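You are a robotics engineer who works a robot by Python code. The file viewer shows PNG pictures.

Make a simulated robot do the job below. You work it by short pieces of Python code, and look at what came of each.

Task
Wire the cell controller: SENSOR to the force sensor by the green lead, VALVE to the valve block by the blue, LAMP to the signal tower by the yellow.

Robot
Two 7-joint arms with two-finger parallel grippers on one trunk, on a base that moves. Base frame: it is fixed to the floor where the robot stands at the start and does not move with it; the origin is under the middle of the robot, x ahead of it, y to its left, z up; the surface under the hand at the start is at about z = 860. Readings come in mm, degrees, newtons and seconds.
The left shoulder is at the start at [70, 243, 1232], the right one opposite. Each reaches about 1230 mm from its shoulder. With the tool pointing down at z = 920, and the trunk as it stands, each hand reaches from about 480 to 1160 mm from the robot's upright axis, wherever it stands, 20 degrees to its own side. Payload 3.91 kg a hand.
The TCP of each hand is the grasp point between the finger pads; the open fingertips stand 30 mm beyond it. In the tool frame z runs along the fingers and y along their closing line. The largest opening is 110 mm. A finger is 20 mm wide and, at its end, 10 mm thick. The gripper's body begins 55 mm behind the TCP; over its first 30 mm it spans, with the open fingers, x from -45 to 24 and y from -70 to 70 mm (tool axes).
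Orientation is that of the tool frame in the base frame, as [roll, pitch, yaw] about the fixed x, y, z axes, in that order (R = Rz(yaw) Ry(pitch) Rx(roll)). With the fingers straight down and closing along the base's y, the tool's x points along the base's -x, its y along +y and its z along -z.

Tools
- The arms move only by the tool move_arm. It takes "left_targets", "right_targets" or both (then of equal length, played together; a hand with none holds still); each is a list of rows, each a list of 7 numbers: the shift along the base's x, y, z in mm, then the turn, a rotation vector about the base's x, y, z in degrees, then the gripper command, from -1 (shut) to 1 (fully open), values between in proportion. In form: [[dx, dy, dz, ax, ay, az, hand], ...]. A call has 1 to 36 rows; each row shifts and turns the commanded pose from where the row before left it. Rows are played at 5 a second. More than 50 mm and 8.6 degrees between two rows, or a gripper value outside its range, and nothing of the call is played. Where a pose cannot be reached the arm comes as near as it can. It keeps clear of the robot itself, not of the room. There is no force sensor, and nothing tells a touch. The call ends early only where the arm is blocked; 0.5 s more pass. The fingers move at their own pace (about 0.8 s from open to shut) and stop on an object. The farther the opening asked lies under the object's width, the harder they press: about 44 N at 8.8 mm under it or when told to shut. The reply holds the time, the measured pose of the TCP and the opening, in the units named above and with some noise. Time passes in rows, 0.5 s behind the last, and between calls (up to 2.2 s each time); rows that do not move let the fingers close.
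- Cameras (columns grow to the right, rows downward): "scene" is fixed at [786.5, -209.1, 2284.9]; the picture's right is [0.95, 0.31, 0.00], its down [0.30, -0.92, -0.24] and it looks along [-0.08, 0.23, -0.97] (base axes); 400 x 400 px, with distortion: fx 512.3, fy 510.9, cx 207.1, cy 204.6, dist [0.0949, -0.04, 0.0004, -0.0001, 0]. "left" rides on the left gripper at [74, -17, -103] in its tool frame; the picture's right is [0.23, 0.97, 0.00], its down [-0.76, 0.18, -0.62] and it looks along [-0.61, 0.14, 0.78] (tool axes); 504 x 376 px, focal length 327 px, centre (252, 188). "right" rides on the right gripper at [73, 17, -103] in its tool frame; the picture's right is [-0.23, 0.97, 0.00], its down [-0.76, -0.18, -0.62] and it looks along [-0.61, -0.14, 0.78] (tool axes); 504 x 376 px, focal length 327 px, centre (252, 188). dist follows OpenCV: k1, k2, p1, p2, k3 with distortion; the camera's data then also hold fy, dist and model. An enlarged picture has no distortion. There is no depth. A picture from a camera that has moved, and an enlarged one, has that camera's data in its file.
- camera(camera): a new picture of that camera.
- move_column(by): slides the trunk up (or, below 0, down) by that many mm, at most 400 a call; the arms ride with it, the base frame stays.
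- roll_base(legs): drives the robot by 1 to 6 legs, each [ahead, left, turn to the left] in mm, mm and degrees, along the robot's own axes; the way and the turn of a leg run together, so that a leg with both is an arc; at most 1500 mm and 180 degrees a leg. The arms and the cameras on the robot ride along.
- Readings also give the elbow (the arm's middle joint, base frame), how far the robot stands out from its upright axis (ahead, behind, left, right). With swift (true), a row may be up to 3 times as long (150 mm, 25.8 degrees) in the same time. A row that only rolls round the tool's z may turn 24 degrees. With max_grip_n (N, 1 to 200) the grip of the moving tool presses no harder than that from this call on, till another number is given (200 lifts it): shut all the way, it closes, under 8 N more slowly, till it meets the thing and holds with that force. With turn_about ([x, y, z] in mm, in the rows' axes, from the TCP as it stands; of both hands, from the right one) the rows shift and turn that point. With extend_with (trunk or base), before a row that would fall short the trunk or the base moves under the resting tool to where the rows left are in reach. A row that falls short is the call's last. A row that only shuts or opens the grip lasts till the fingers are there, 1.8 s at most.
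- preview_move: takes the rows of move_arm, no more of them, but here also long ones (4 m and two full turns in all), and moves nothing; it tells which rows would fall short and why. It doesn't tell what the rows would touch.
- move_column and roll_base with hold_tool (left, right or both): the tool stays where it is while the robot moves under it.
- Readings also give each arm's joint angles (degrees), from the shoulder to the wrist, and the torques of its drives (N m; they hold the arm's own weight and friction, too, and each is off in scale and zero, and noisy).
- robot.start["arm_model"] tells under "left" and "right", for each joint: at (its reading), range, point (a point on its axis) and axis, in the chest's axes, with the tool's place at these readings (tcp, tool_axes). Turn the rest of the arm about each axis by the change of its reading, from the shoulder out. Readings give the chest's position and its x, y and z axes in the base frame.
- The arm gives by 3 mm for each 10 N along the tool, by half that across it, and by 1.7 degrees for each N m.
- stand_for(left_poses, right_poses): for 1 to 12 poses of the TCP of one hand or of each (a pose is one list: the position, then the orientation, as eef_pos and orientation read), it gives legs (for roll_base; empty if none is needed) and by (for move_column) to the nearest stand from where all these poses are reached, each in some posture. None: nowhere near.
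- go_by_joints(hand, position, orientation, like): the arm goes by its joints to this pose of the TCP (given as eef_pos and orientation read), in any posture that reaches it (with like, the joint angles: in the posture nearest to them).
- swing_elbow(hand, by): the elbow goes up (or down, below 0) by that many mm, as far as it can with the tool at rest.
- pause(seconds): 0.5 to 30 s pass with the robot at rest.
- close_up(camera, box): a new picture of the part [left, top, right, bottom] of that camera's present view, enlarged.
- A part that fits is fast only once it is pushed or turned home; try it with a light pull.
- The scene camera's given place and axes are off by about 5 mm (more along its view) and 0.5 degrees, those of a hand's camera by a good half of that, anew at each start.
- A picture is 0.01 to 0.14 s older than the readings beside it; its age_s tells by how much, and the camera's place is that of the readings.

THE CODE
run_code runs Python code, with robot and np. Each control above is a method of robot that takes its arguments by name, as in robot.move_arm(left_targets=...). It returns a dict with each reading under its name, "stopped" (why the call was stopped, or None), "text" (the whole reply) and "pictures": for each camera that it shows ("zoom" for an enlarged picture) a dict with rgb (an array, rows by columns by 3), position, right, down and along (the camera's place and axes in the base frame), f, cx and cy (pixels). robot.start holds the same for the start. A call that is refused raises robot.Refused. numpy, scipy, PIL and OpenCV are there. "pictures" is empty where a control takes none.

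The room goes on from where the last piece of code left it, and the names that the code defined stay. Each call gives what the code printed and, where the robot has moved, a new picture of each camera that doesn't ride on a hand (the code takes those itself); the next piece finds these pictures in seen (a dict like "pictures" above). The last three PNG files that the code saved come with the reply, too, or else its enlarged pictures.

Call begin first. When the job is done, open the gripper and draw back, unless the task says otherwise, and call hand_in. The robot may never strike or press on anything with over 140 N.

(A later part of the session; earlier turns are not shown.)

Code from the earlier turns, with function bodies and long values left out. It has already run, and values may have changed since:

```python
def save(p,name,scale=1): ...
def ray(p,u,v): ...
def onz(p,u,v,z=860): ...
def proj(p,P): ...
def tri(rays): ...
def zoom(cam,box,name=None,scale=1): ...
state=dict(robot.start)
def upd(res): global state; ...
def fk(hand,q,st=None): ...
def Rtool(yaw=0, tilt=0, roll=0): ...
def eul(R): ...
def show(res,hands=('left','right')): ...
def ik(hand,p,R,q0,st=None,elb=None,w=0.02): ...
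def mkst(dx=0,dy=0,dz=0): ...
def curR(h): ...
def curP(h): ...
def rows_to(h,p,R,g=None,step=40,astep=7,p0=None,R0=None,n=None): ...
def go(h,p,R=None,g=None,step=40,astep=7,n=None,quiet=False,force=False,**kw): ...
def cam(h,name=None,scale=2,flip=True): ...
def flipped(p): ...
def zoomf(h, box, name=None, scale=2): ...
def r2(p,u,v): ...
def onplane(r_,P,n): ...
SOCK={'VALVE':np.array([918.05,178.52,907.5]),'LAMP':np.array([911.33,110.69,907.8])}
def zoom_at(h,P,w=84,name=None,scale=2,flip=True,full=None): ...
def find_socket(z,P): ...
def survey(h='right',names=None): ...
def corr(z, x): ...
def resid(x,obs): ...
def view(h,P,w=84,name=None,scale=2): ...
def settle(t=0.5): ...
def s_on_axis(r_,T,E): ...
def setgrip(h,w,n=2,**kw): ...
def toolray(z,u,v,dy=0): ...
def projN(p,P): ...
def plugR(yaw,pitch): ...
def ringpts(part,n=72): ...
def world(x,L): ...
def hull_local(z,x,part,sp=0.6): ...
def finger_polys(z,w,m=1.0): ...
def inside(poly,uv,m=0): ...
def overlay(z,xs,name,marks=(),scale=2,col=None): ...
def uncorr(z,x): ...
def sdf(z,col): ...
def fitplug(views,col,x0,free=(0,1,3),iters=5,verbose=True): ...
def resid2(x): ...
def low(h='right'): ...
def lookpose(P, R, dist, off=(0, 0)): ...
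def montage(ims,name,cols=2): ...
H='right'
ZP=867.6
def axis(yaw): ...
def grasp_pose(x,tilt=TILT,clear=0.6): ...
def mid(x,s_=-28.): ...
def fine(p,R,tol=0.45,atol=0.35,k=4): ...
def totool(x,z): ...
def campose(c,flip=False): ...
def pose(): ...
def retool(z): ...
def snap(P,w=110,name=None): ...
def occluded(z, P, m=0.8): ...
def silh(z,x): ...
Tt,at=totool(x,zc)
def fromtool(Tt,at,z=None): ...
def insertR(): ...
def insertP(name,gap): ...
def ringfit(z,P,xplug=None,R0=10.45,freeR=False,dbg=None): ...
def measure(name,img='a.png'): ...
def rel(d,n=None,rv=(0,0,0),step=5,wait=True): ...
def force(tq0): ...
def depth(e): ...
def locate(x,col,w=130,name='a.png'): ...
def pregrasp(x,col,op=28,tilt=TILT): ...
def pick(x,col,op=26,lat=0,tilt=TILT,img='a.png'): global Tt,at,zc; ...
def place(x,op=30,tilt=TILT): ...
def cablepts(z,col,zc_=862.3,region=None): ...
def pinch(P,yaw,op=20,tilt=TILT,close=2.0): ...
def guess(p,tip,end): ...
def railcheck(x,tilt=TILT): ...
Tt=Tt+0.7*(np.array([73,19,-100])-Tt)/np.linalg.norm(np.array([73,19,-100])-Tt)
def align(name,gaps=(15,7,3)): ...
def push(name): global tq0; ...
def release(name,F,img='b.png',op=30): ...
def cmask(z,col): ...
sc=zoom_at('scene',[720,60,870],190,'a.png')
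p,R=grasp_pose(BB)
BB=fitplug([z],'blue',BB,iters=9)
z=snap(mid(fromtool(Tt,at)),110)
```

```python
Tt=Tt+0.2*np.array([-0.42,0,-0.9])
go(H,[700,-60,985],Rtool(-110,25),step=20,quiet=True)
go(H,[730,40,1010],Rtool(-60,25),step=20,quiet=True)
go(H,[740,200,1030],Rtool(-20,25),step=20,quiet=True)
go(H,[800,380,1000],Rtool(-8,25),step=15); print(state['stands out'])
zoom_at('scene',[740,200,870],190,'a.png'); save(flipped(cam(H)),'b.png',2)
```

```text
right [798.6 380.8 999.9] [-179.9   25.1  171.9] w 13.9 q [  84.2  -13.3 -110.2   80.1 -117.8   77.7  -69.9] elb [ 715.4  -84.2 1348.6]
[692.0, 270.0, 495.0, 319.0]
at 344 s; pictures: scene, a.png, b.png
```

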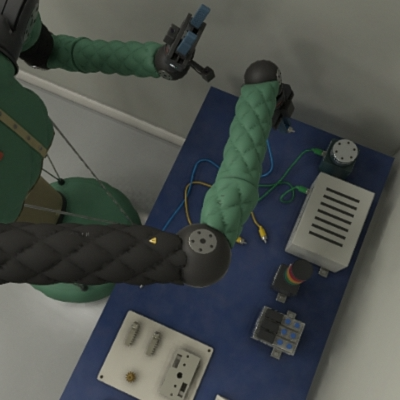

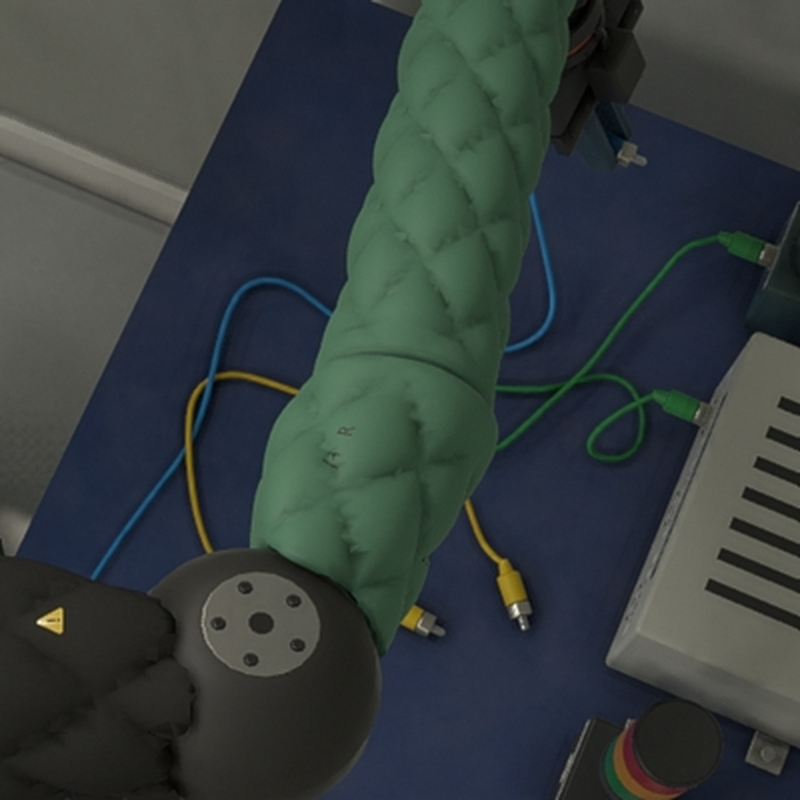

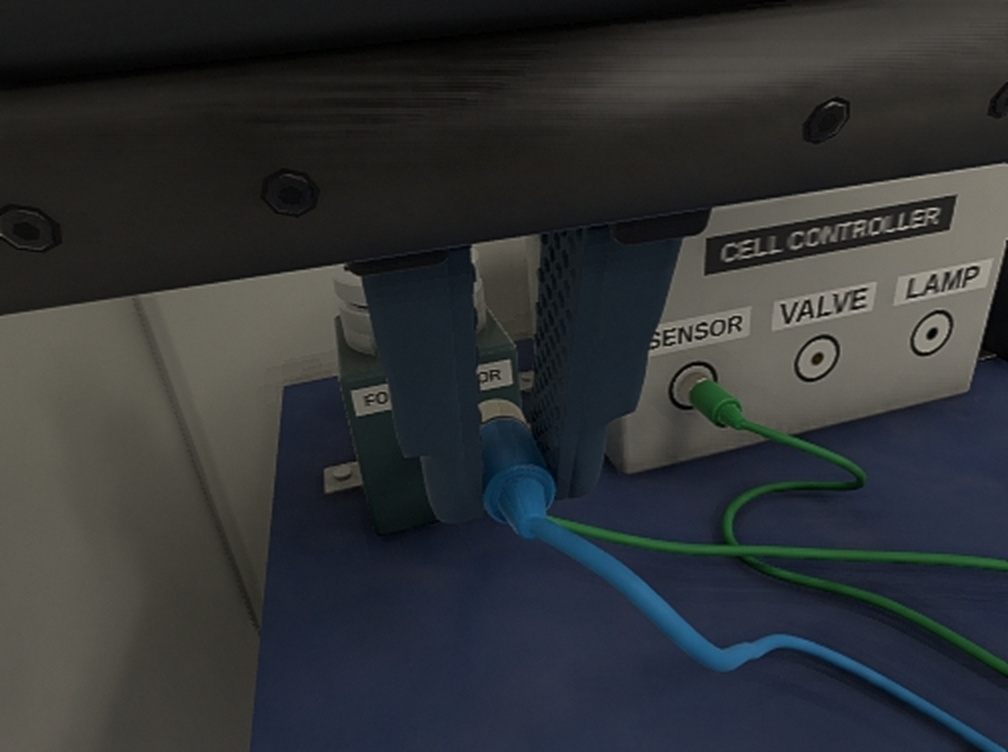

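```python
go(H,[770,300,970],insertR(),step=15,quiet=True)
go(H,[770,200,945],insertR(),step=15,quiet=True)
go(H,insertP('VALVE',35),insertR(),step=12); settle()
e,xp=measure('VALVE')
zoom_at('scene',[800,180,870],150,'b.png'); save(flipped(cam(H)),'c.png',2)
```

```text
right [848.9 187.6 929.8] [179.6  25.2 174.9] w 13.9 q [  84.3    4.8 -117.    93.2 -125.7   68.2  -71.6] elb [ 736.3 -257.  1335.8]
socket-tip (gap,left,up) [34.73 -0.87 -0.01] by readings [34.73 -2.08 -0.62] n 37 ang 0.5464185327312423 0.2694697872407433
at 350 s; pictures: scene, a.png, b.png, c.png
```

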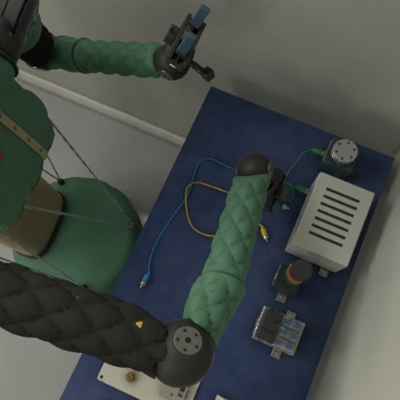

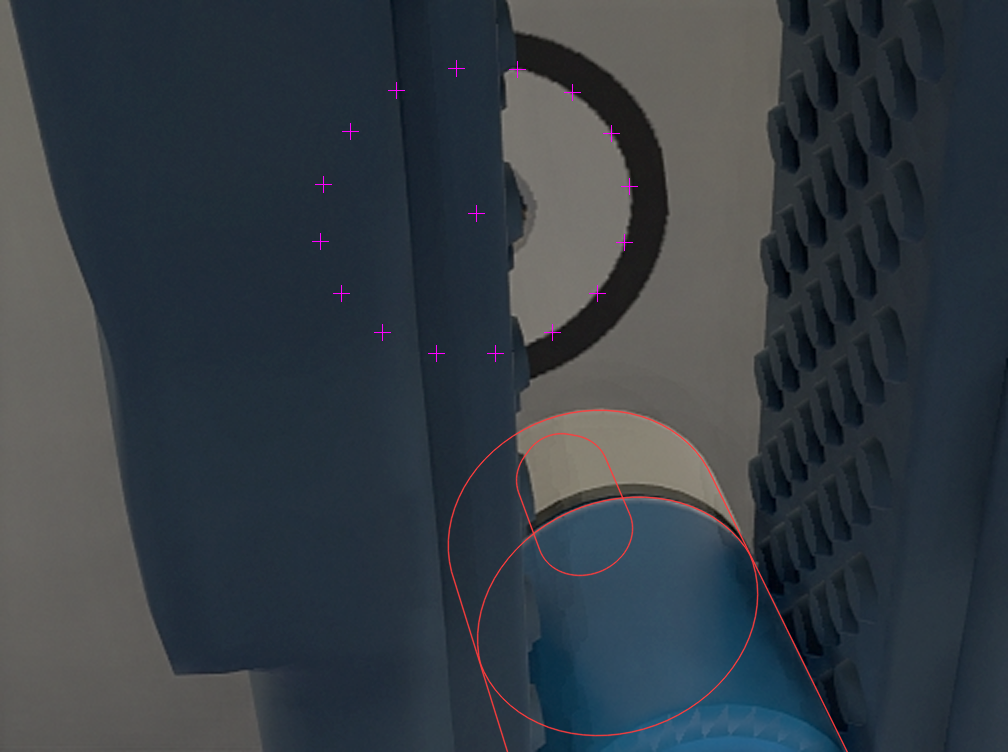

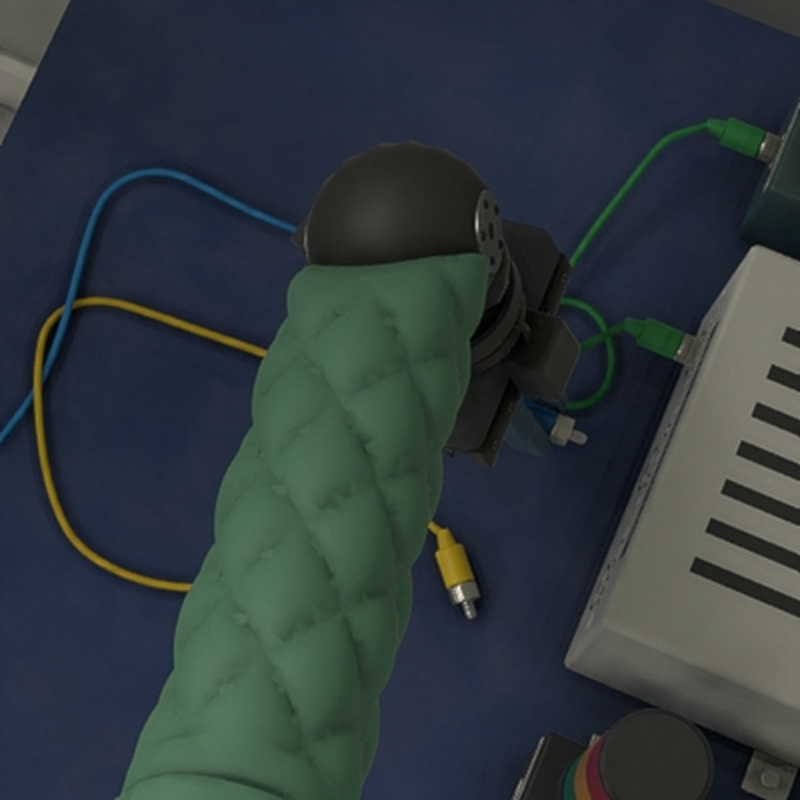

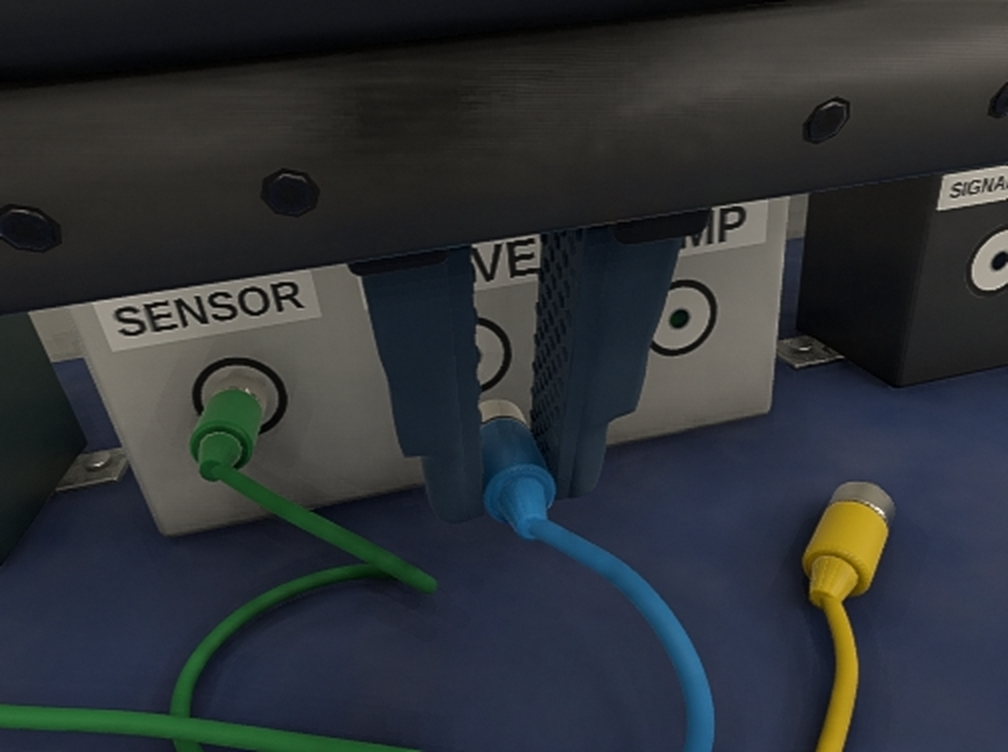

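```python
e=align('VALVE')
assert abs(e[1])<0.9 and abs(e[2]-0.3)<1.2
ok,F=push('VALVE'); print(ok)
zoom_at('scene',SOCK['VALVE']-[10,0,0],66,'c.png');
```

```text
socket-tip (gap,left,up) [34.73 -0.87 -0.01] by readings [34.73 -2.08 -0.62] n 37 ang 0.5464185327312423 0.2694697872407433
socket-tip (gap,left,up) [13.99 -0.12  0.84] by readings [13.99 -0.9  -0.28] n 35 ang 0.4482061934089465 0.12841236077871593
socket-tip (gap,left,up) [ 7.63 -0.08 -0.75] by readings [ 7.63 -0.11 -1.05] n 32 ang 0.43684721743750643 0.3077708903031483
socket-tip (gap,left,up) [2.61 0.21 0.28] by readings [ 2.61  0.16 -0.14] n 32 ang 0.47470322514976093 0.14596248657611757
socket-tip (gap,left,up) [0.43 0.27 0.84] by readings [ 0.43 -0.03  0.65] n 32 ang 0.3563568835819062 0.09284369436993886
   cmd 2 F [-0.33  0.63  0.18] depth -1.37
socket-tip (gap,left,up) [-0.44 -0.02  0.29] by readings [-0.44  0.16  0.02] n 26 ang 0.36698387189774984 0.1316887602835864
   cmd 4 F [1.78 0.98 0.34] depth 0.67
socket-tip (gap,left,up) [-2.85  0.13  0.81] by readings [-2.85 -0.11 -0.17] n 23 ang 0.426363157528022 -0.00014179088351504081
   cmd 6 F [4.07 2.42 0.31] depth 1.97
socket-tip (gap,left,up) [-3.15  0.06  0.43] by readings [-3.15 -1.15  0.48] n 23 ang 0.57718608351618 -0.1269253272065183
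   cmd 8 F [6.   1.38 0.32] depth 3.09
socket-tip (gap,left,up) [-4.01  0.06  0.4 ] by readings [-4.01  0.47  0.88] n 21 ang 0.44682714218876196 -0.28134155748662665
   cmd 10 F [8.75 1.78 0.65] depth 4.01
socket-tip (gap,left,up) [-4.94  0.09  0.41] by readings [-4.94 -0.3   1.28] n 21 ang 0.5433491720091128 -0.4414423165777699
   cmd 12 F [11.29  1.03  1.57] depth 4.93
socket-tip (gap,left,up) [-8.73  0.27  0.91] by readings [-8.73  0.63 -0.2 ] n 19 ang 0.40028013314076727 -0.2077378272772826
   cmd 14 F [9.57 1.48 0.02] depth 7.65
socket-tip (gap,left,up) [-9.69  0.2   0.66] by readings [-9.69  0.83 -0.01] n 19 ang 0.38182293329750294 -0.2465587872123032
   cmd 16 F [9.57 2.11 2.04] depth 9.14
socket-tip (gap,left,up) [-9.52  0.17  0.61] by readings [-9.52 -0.56 -0.64] n 19 ang 0.4146083130355658 -0.5309930323982653
   cmd 18 F [15.46  3.61  0.39] depth 9.08
socket-tip (gap,left,up) [-9.14  0.1   0.44] by readings [-9.14  0.51  0.22] n 19 ang 0.393375510200884 -0.8524186882029174
   cmd 20 F [22.22  4.88 -0.08] depth 9.05
True
at 366 s; pictures: scene, a.png, c.png
```

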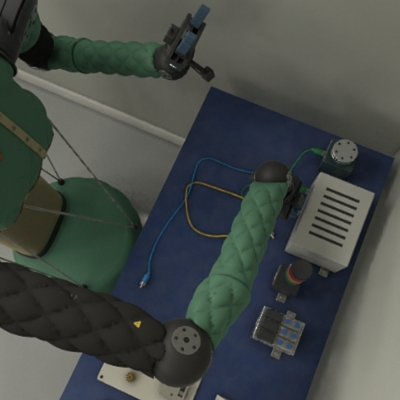

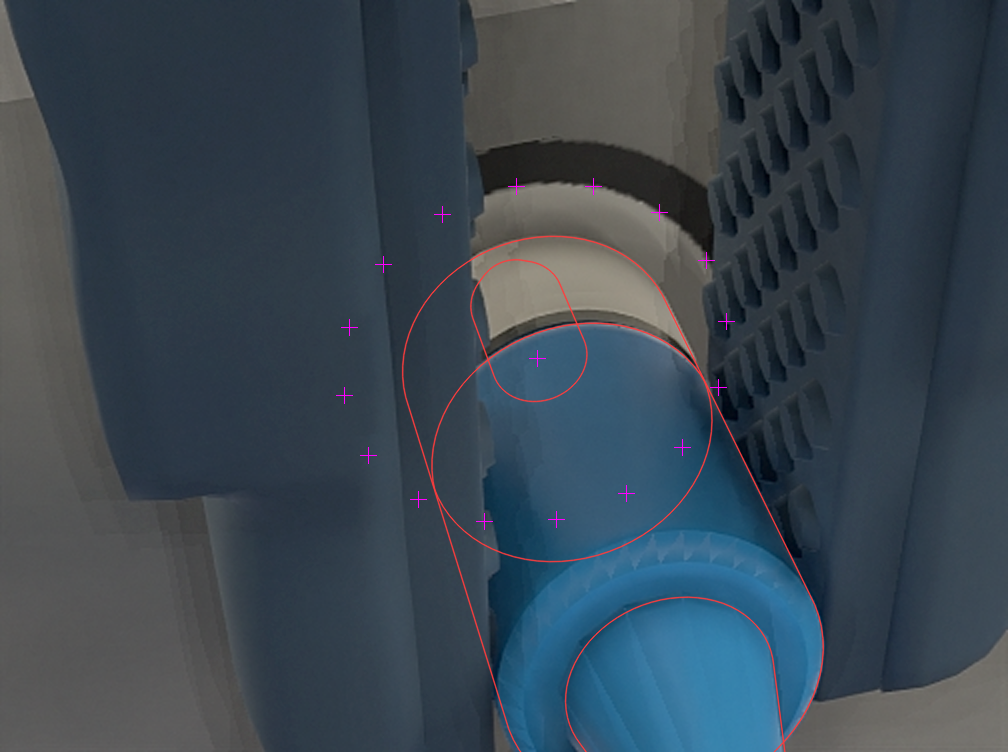

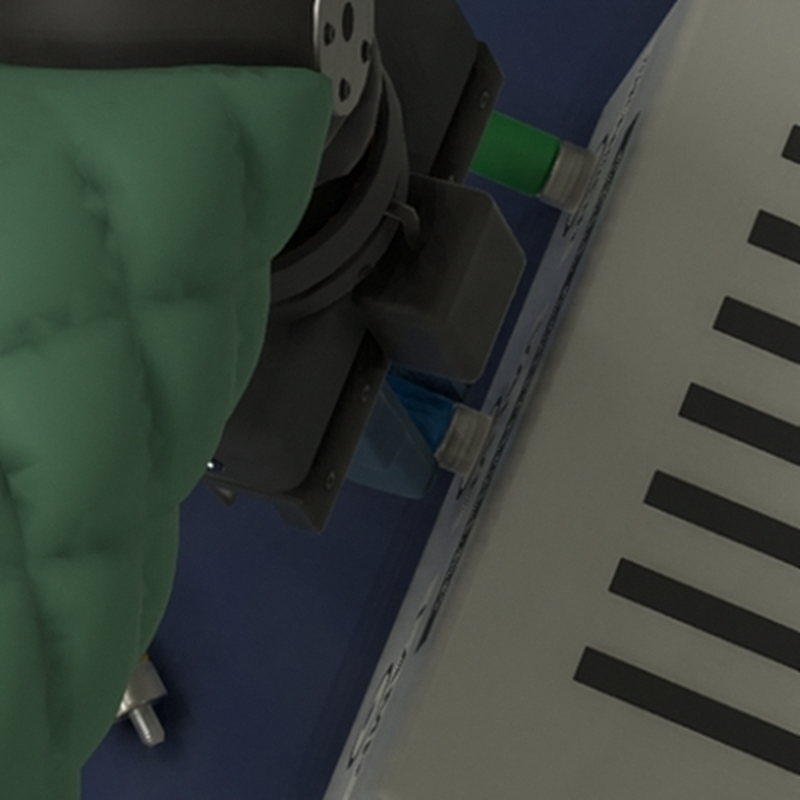

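```python
release('VALVE',F,img='a.png')
go(H,[800,100,1010],Rtool(-5,10),quiet=True)
go(H,[790,-190,1060],Rtool(-30,10),quiet=True)
sc=zoom_at('scene',[740,90,870],210,'c.png');
```

```text
socket-tip (gap,left,up) [-10.44   0.33   1.03] by readings [-10.44   0.85   0.81] n 19 ang 0.2679430424009652 0.11434810767331505
   eased F [-2.28  1.27  0.74] depth 9.11
socket-tip (gap,left,up) [-10.48   0.34   1.04] by readings [-10.48   0.86   0.85] n 19 ang 0.2671716162239246 0.13508673661496282
   pull F [-2.68  1.29  1.18] depth 9.11
socket-tip (gap,left,up) [-11.34   0.49   1.49] by readings [-11.34  -0.25  -1.13] n 19 ang 0.246228382284424 -0.02237692399027022
   back F [3.16 1.93 0.4 ] depth 9.02
at 376 s; pictures: scene, a.png, c.png
```

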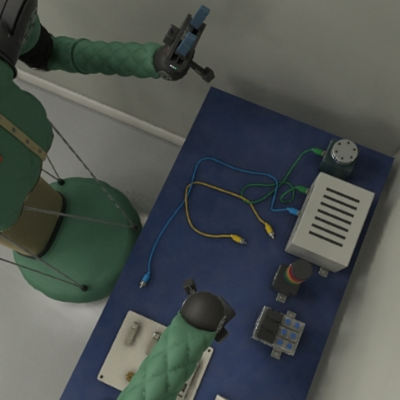

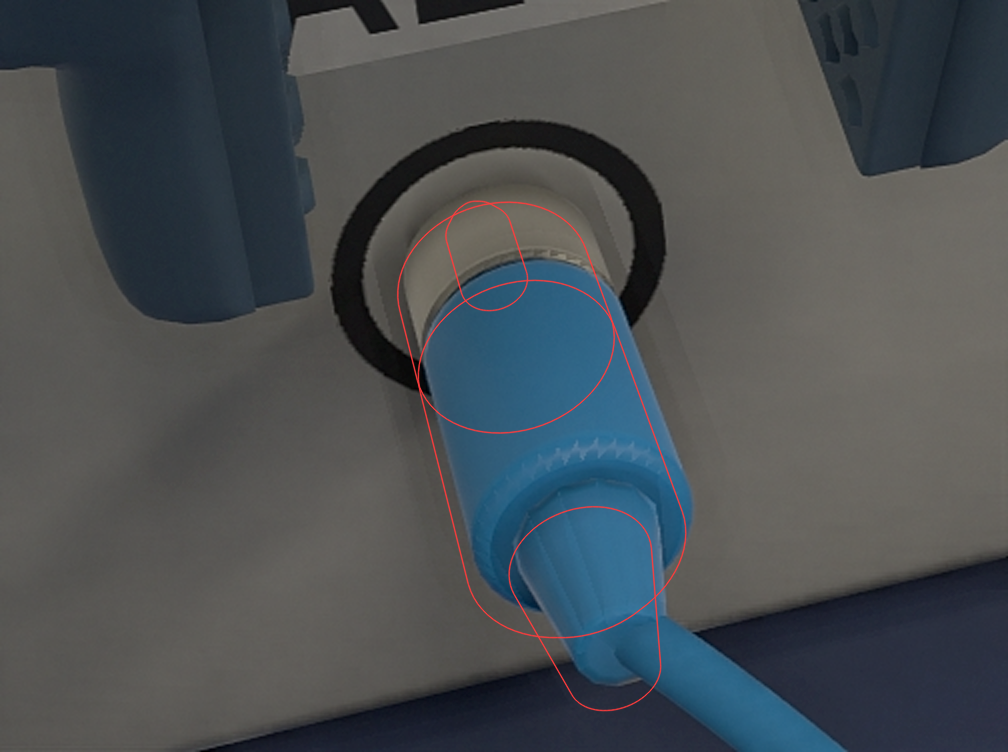

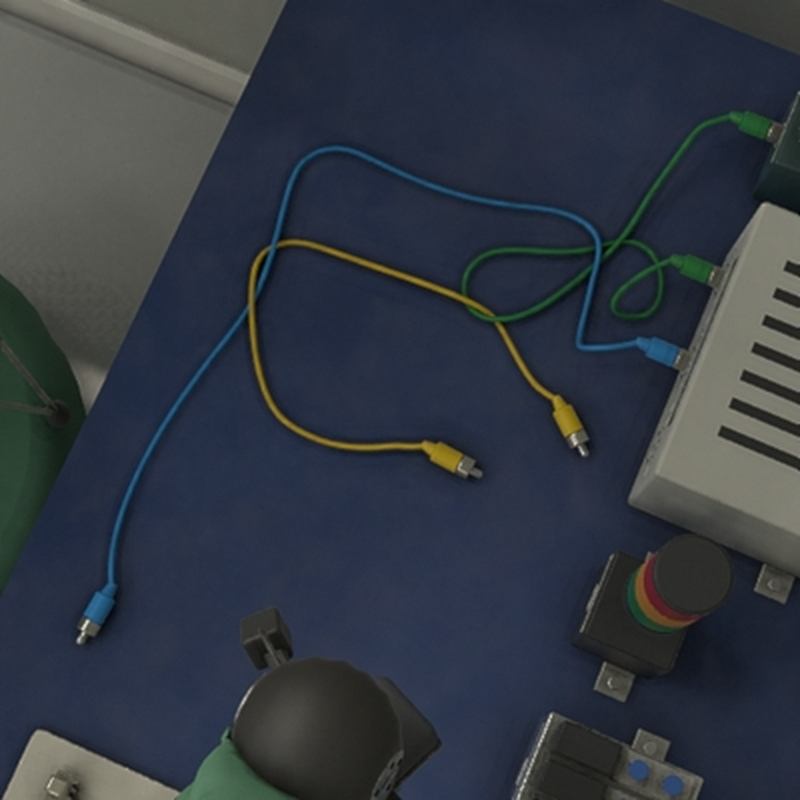

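```python
BA=guess(sc,(80,644),(112,585)); BA[:2]+=[-8,3]; print(BA)
setgrip(H,44)
go(H,[660,-100,1000],Rtool(-80,18),quiet=True)
p,R=grasp_pose(BA); go(H,p+[0,0,60]-20*axis(BA[3]),R); settle()
z=snap(mid(BA),150); BA=fitplug([z],'blue',BA,iters=9); overlay(z,[BA],'a.png'); save(flipped(cam(H)),'b.png',2)
```

```text
[ 568.03 -149.03  867.6   -99.03    0.  ]
right [576.8 -92.1 952.7] [179.9  25.1  80.9] w 43.6 q [  78.    29.3 -115.4  127.6 -108.8   96.1   23.3] elb [ 672.9 -478.8 1293.7]
fit [ 567.72 -147.82  867.6  -100.87    0.  ] n 168 med 0.158 bias -0.158 out 0.36
at 381 s; pictures: scene, a.png, b.png
```

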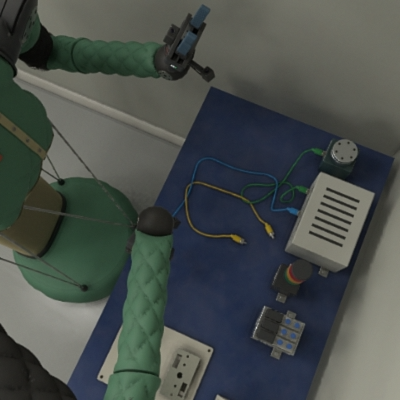

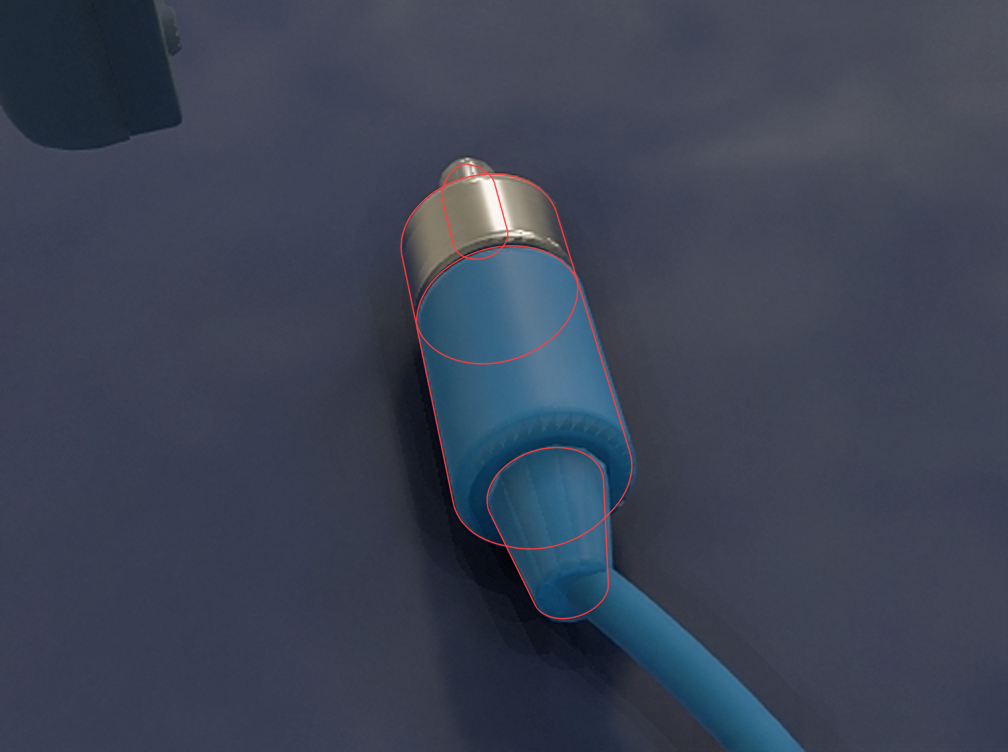

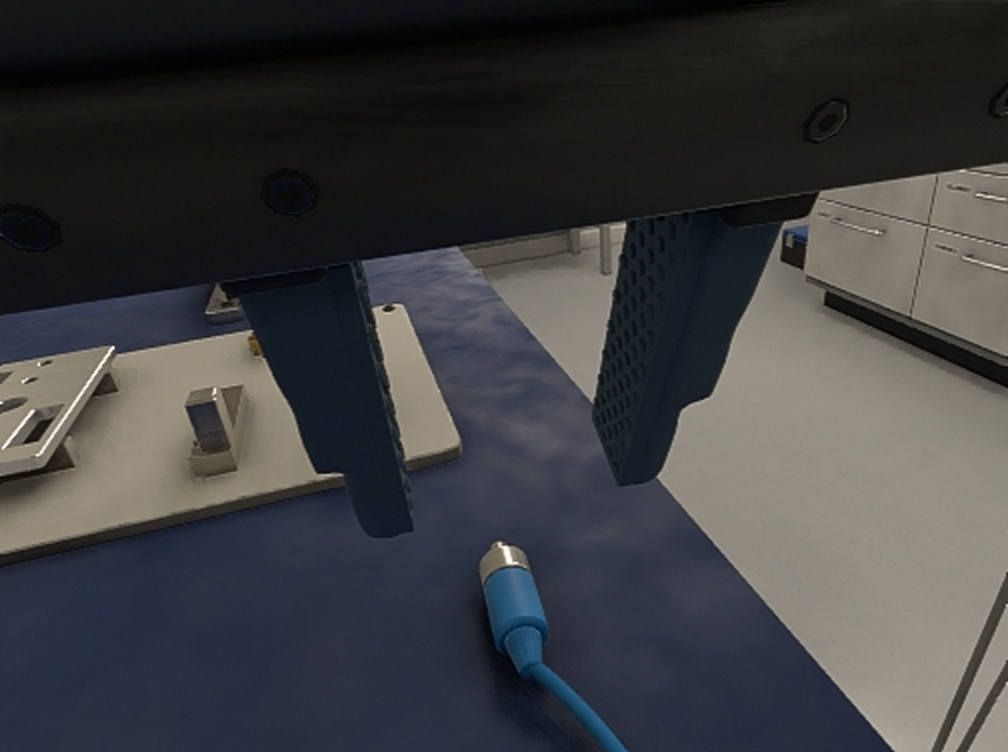

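```python
x3=pick(BA,'blue',op=28)
assert 11<state['right_width']<15.5
rel([0,0,35],step=15)
z=snap(mid(fromtool(Tt,at)),110); overlay(z,[fromtool(Tt,at,z)],'b.png')
go(H,[670,-115,935],Rtool(-55,25),step=15,quiet=True)
go(H,[760,-122,935],Rtool(-15,25),step=10,quiet=True)
zoom_at('scene',[740,90,870],210,'c.png');
```

```text
fit [ 567.53 -146.61  867.6  -100.85    0.  ] n 166 med 0.184 bias -0.184 out 0.0
fit [ 568.25 -146.74  867.6  -100.84    0.  ] n 159 med 0.17 bias -0.167 out 0.02
pre (array([-23.12,  -0.61,  37.66]), array([-0.91,  0.  ,  0.42])) [ 575.7  -110.58  891.9 ] [ 575.4 -110.9  891.8]
width 13.5
fit [ 568.95 -146.82  867.6  -100.77    0.  ] n 44 med 0.151 bias -0.049 out 0.16
in hand [-22.85   0.62  37.19] [-0.9  -0.    0.43] [ 575.12 -110.8   891.47] [ 574.6 -109.9  892.5]
at 392 s; pictures: scene, a.png, b.png, c.png
```

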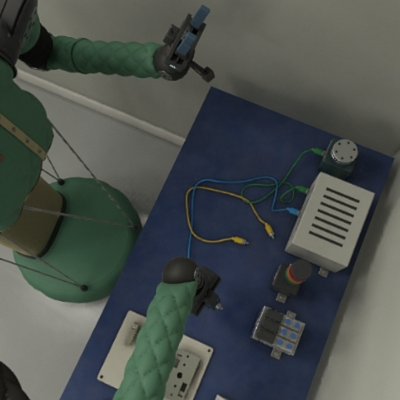

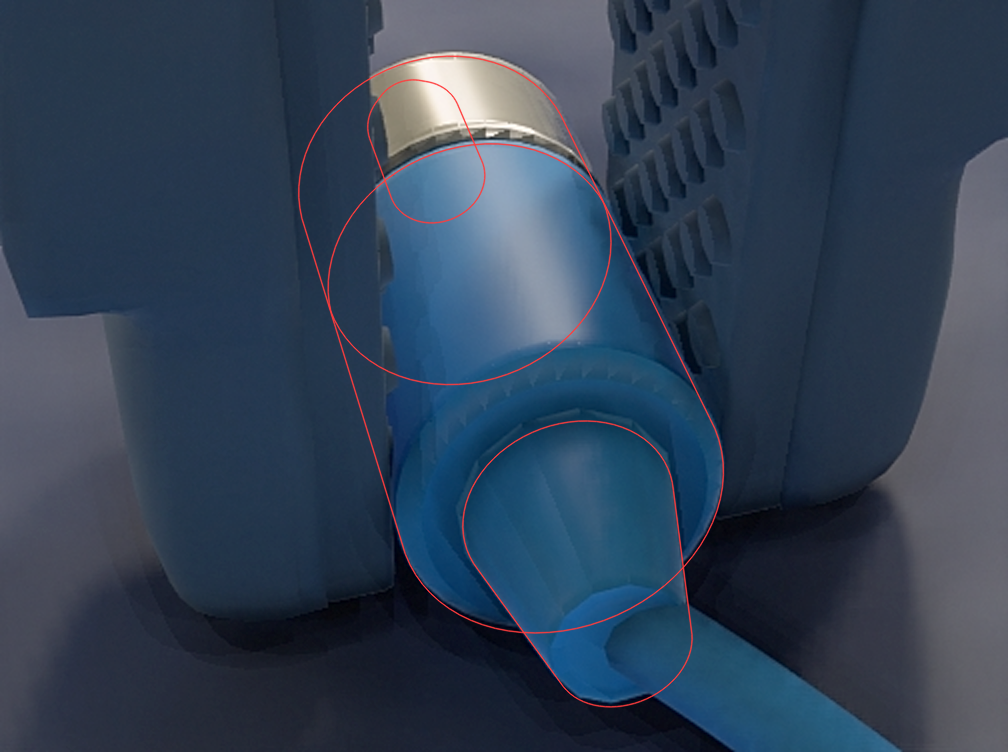

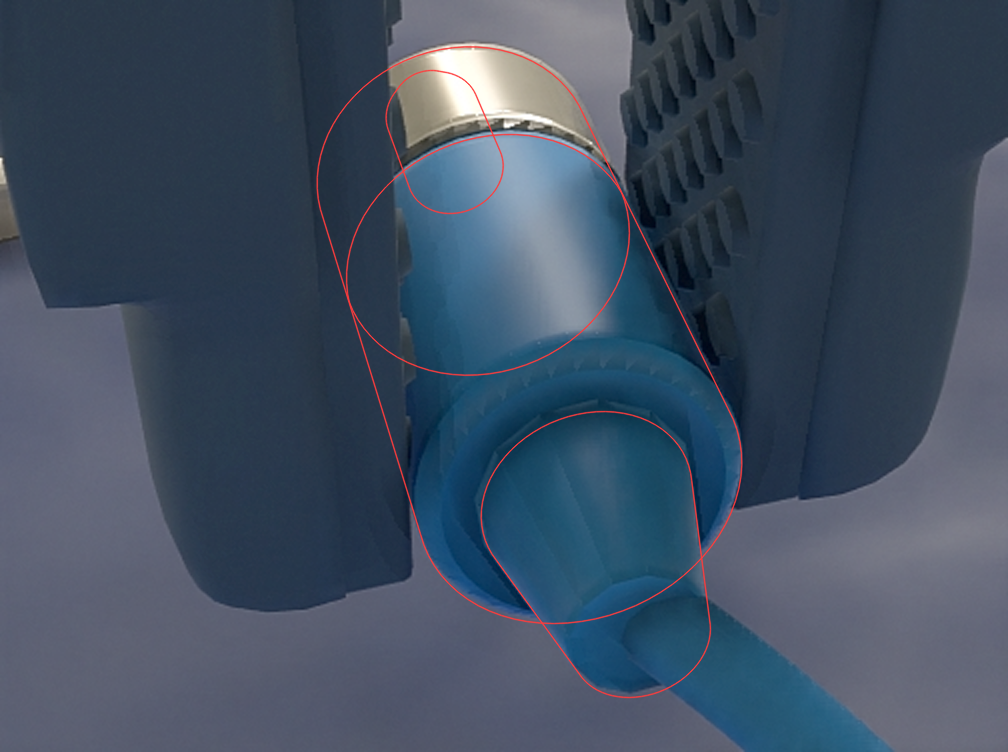

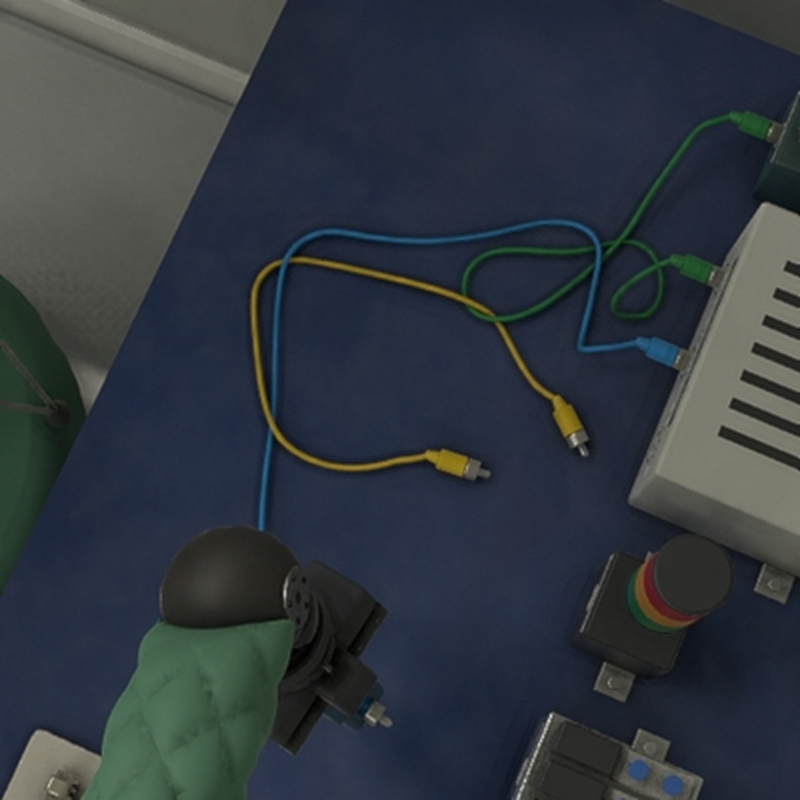

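```python
dr=Tt-np.array([73,19,-100.]); dr/=np.linalg.norm(dr)
Tt=Tt+1.0*dr+0.2*np.array([-0.42,0,-0.9]); print(Tt)
go(H,insertP('block',35),insertR(),step=10); settle()
e=align('block')
zoom_at('scene',[740,90,870],210,'b.png')
assert abs(e[1])<0.9 and abs(e[2]-0.3)<1.2
ok,F=push('block'); print(ok)
zoom_at('scene',SOCK['block']-[10,0,0],66,'c.png');
```

```text
[-23.5    0.51  37.83]
right [ 819.6 -127.   929.9] [179.9  25.2 174.7] w 13.8 q [  90.6   34.8 -127.5  114.8 -137.    60.2  -73.7] elb [ 660.2 -527.9 1388.3]
socket-tip (gap,left,up) [34.99 -0.04  0.75] by readings [34.99 -0.9  -0.46] n 29 ang 0.08749058418456723 -0.05820091238474708
socket-tip (gap,left,up) [15.15 -0.1   0.9 ] by readings [15.15  0.72 -0.07] n 35 ang 0.09581738854031929 -0.07867642137435948
socket-tip (gap,left,up) [ 7.52 -0.09 -0.36] by readings [ 7.52 -0.43  1.36] n 31 ang 0.11337889033461757 -0.08144592339669392
socket-tip (gap,left,up) [ 3.27 -0.15  0.21] by readings [ 3.27 -0.01  0.63] n 32 ang 0.16095018042977394 -0.03610606120685988
socket-tip (gap,left,up) [ 0.21 -0.19  1.03] by readings [ 0.21 -0.1   0.67] n 27 ang 0.13002056208145962 -0.05376980939580559
   cmd 2 F [-0.64 -0.42  0.77] depth -1.54
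socket-tip (gap,left,up) [-1.3  -0.11  0.6 ] by readings [-1.3  -1.52  0.85] n 22 ang 0.15199028427844485 -0.09661689778066188
   cmd 4 F [ 1.89  1.12 -2.56] depth 0.87
socket-tip (gap,left,up) [-3.79  0.13  1.21] by readings [-3.79 -0.41  0.1 ] n 22 ang 0.15111664360484944 -0.1126682669222501
   cmd 6 F [ 2.57  0.18 -0.07] depth 2.06
socket-tip (gap,left,up) [-3.43 -0.13  0.4 ] by readings [-3.43 -0.3   1.3 ] n 21 ang 0.1391719349289735 -0.22381275121961305
   cmd 8 F [ 4.98 -0.08 -1.64] depth 3.44
socket-tip (gap,left,up) [-3.99 -0.22  0.1 ] by readings [-3.99 -1.73 -0.12] n 21 ang 0.06585951744556695 -0.3378235536522185
   cmd 10 F [ 9.69  0.95 -2.08] depth 4.63
socket-tip (gap,left,up) [-5.53 -0.04  0.54] by readings [-5.53 -0.32  1.67] n 20 ang 0.13062971297194004 -0.49255837529423274
   cmd 12 F [11.81  1.22 -1.77] depth 5.23
socket-tip (gap,left,up) [-8.31  0.04  0.71] by readings [-8.31 -0.19  1.45] n 18 ang 0.022562576822815927 -0.4844370574947555
   cmd 14 F [ 9.18  2.06 -1.45] depth 7.64
socket-tip (gap,left,up) [-10.13   0.06   0.75] by readings [-10.13  -0.93  -0.21] n 18 ang 0.23494657797717355 -0.37509078785536804
   cmd 16 F [ 9.66  2.   -1.7 ] depth 9.38
socket-tip (gap,left,up) [-8.74 -0.18 -0.  ] by readings [-8.74 -0.62  0.34] n 18 ang 0.1185385306784168 -0.4771508856095233
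   cmd 18 F [15.7   2.34 -2.69] depth 9.59
socket-tip (gap,left,up) [-8.24 -0.25 -0.2 ] by readings [-8.24 -1.29  1.63] n 18 ang 0.1545370157360315 -0.9073245792668004
   cmd 20 F [22.35  3.2  -1.71] depth 9.52
True
at 410 s; pictures: scene, b.png, a.png, c.png
```

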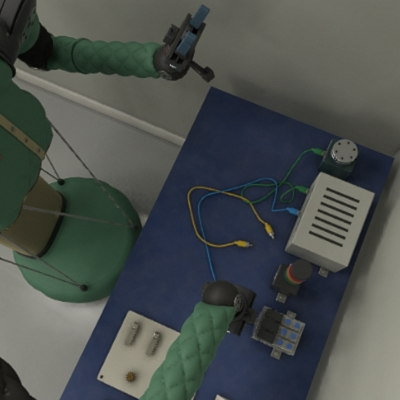

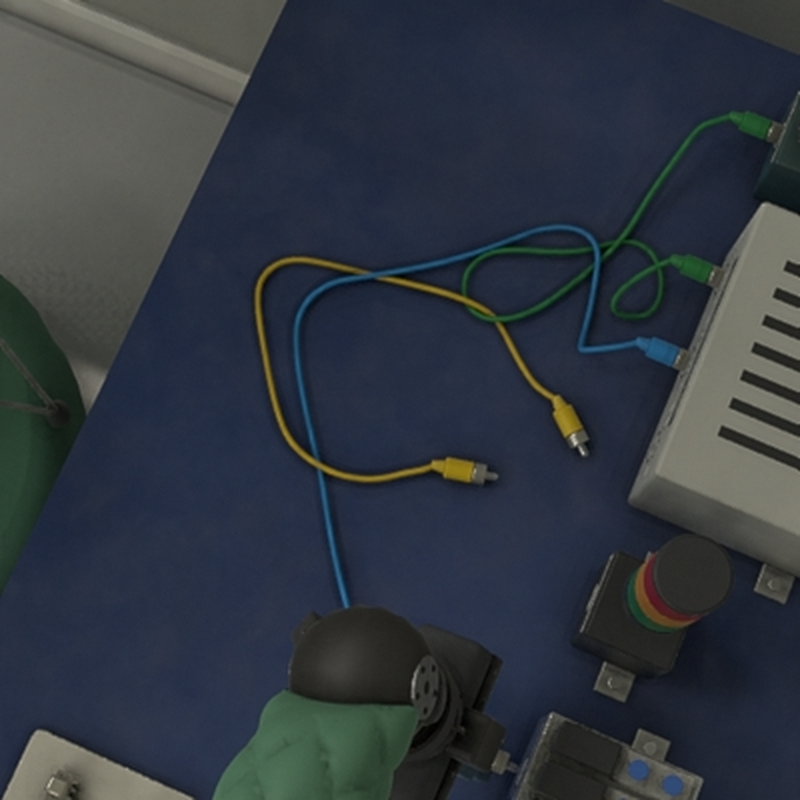

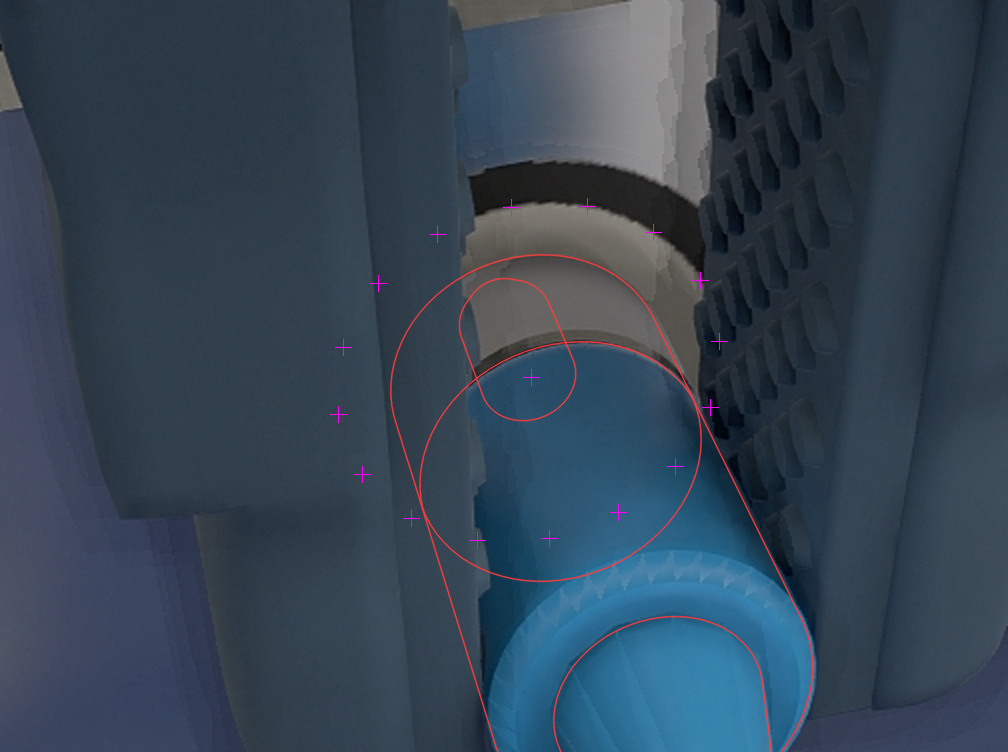

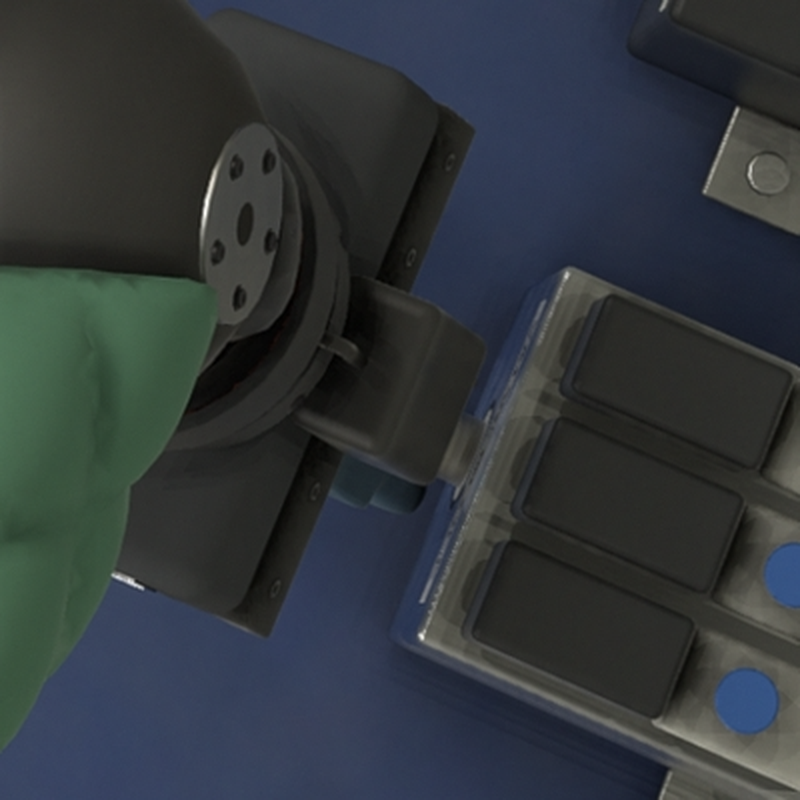

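```python
release('block',F,img='b.png')
go(H,[790,-100,1010],Rtool(-10,20),quiet=True)
go(H,[740,-220,1060],Rtool(-10,10),quiet=True)
sc=zoom_at('scene',[740,90,870],210,'c.png')
Y1=guess(sc,(585,456),(556,396)); Y1[:2]+=[-6,2]; print(Y1)
go(H,[790,100,1020],Rtool(-40,20),quiet=True)
p,R=grasp_pose(Y1); print(railcheck(Y1)); setgrip(H,44); go(H,p+[0,0,60]-20*axis(Y1[3]),R); settle()
z=snap(mid(Y1),150); Y1=fitplug([z],'yellow',Y1,iters=9); overlay(z,[Y1],'a.png'); print(railcheck(Y1))
```

```text
socket-tip (gap,left,up) [-9.32 -0.02  0.31] by readings [-9.32 -0.98 -0.01] n 18 ang 0.14451677408458252 -0.08661497925056844
   eased F [-1.79 -0.93  1.19] depth 9.52
socket-tip (gap,left,up) [-10.15   0.12   0.72] by readings [-10.15  -0.56   1.  ] n 18 ang -0.022693209251134938 0.04366861780564833
   pull F [-3.43 -0.02  2.29] depth 9.47
socket-tip (gap,left,up) [-9.38  0.    0.35] by readings [-9.38  0.17  0.23] n 18 ang 0.00013670513306340837 -0.32325502036821907
   back F [3.22 0.74 1.89] depth 9.48
[875.31  96.55 867.6  -47.75   0.  ]
26.655329621325283
right [836.  139.7 951.2] [-179.6   25.   132.3] w 43.8 q [  85.7    4.6 -115.7   92.4 -112.5   83.7  -37.2] elb [ 738.6 -251.8 1348.5]
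fit [875.49  98.14 867.6  -45.52   0.  ] n 172 med 0.147 bias -0.147 out 0.38
29.474696857248436
at 424 s; pictures: scene, b.png, c.png, a.png
```

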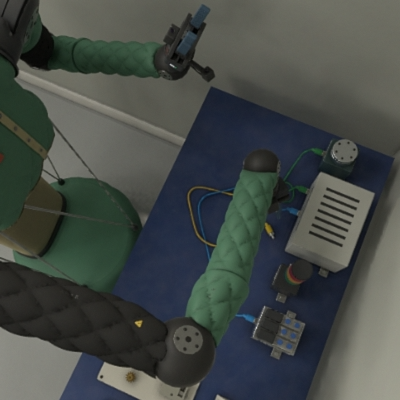

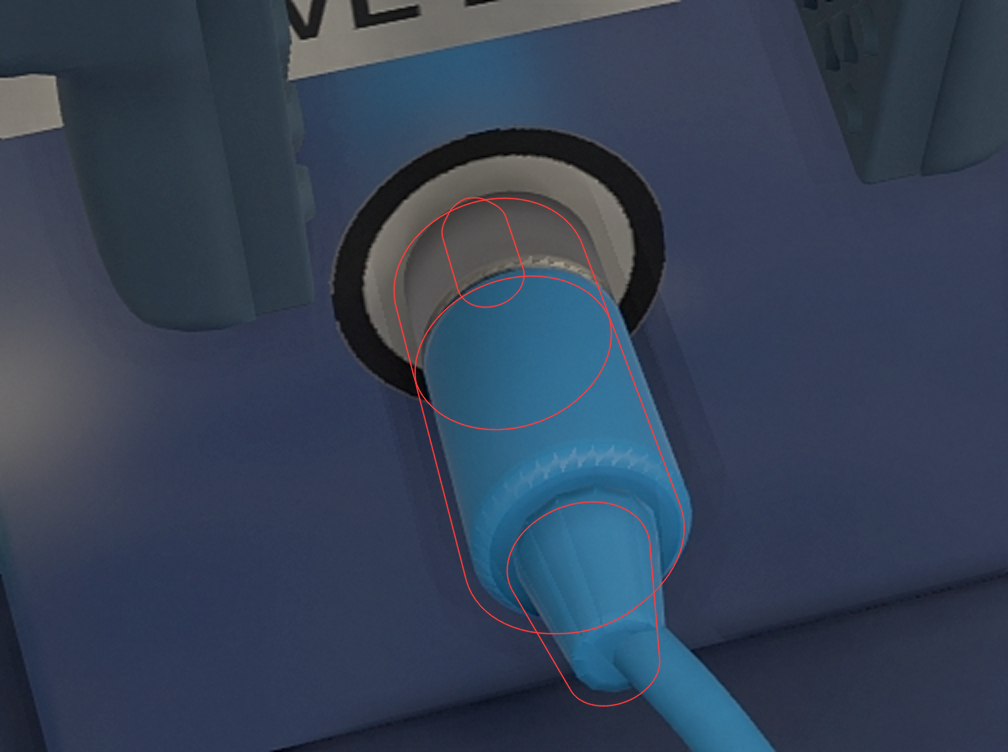

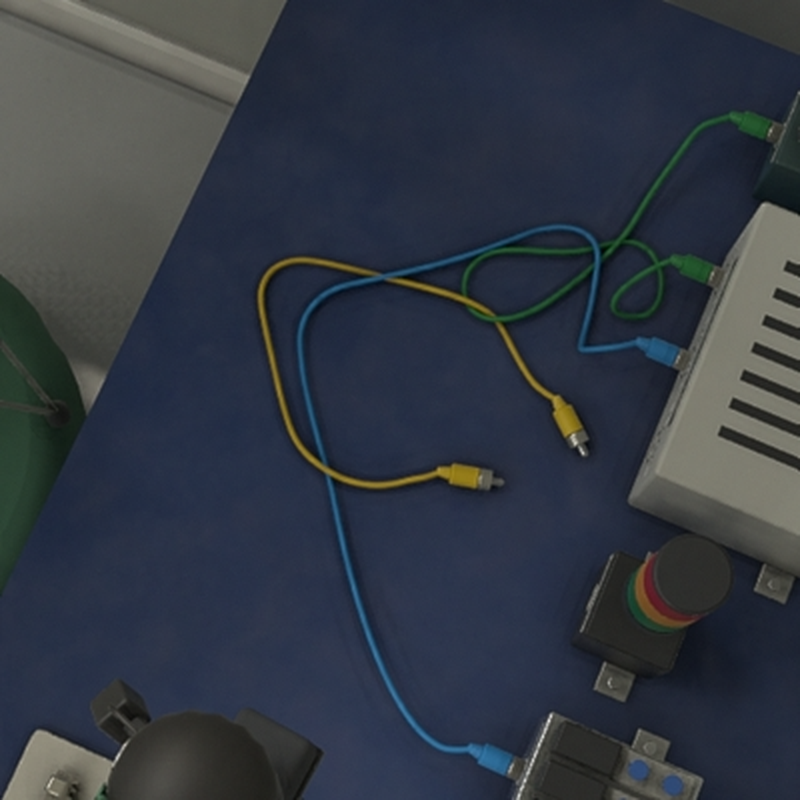

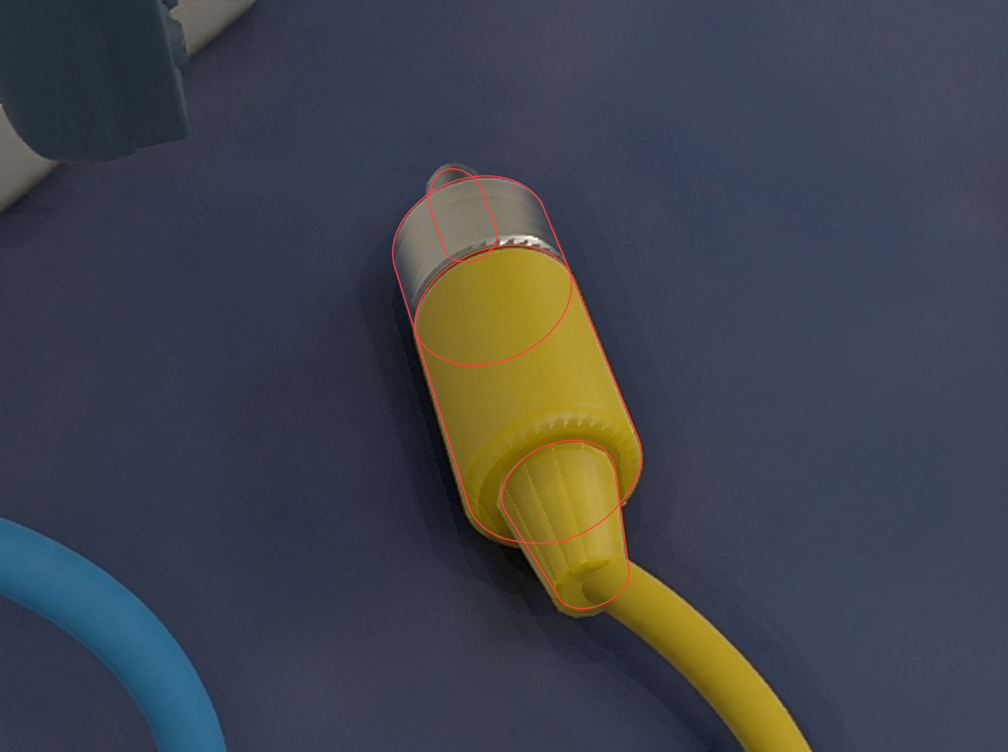

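```python
x3=pick(Y1,'yellow',op=26,img='b.png')
assert 11<state['right_width']<15.5
rel([0,0,38],step=13)
go(H,insertP('LAMP',35),insertR(),step=10); settle()
e,xp=measure('LAMP'); save(flipped(cam(H)),'c.png',2)
```

```text
fit [873.78  99.12 867.6  -46.69   0.  ] n 166 med 0.224 bias -0.224 out 0.05
fit [875.29  99.2  867.6  -46.36   0.  ] n 160 med 0.098 bias -0.051 out 0.04
pre (array([-23.36,  -0.01,  37.8 ]), array([-0.91, -0.01,  0.42])) [849.35 125.83 891.95] [848.7 125.9 891.8]
width 13.4
fit [874.36  98.21 867.6  -45.78   0.  ] n 42 med 0.251 bias -0.251 out 0.36
in hand [-23.14   0.14  39.65] [-0.9  -0.    0.43] [847.92 125.26 893.62] [849.1 125.9 892.1]
right [841.5 118.7 932.6] [179.8  24.9 174.4] w 13.4 q [  89.2    9.2 -122.7   99.5 -125.    64.2  -67.9] elb [ 735.2 -296.4 1378. ]
socket-tip (gap,left,up) [35.05 -0.35 -0.6 ] by readings [35.05 -0.35 -0.72] n 30 ang -0.27235455926478735 -0.36573957438595134
at 434 s; pictures: scene, b.png, a.png, c.png
```

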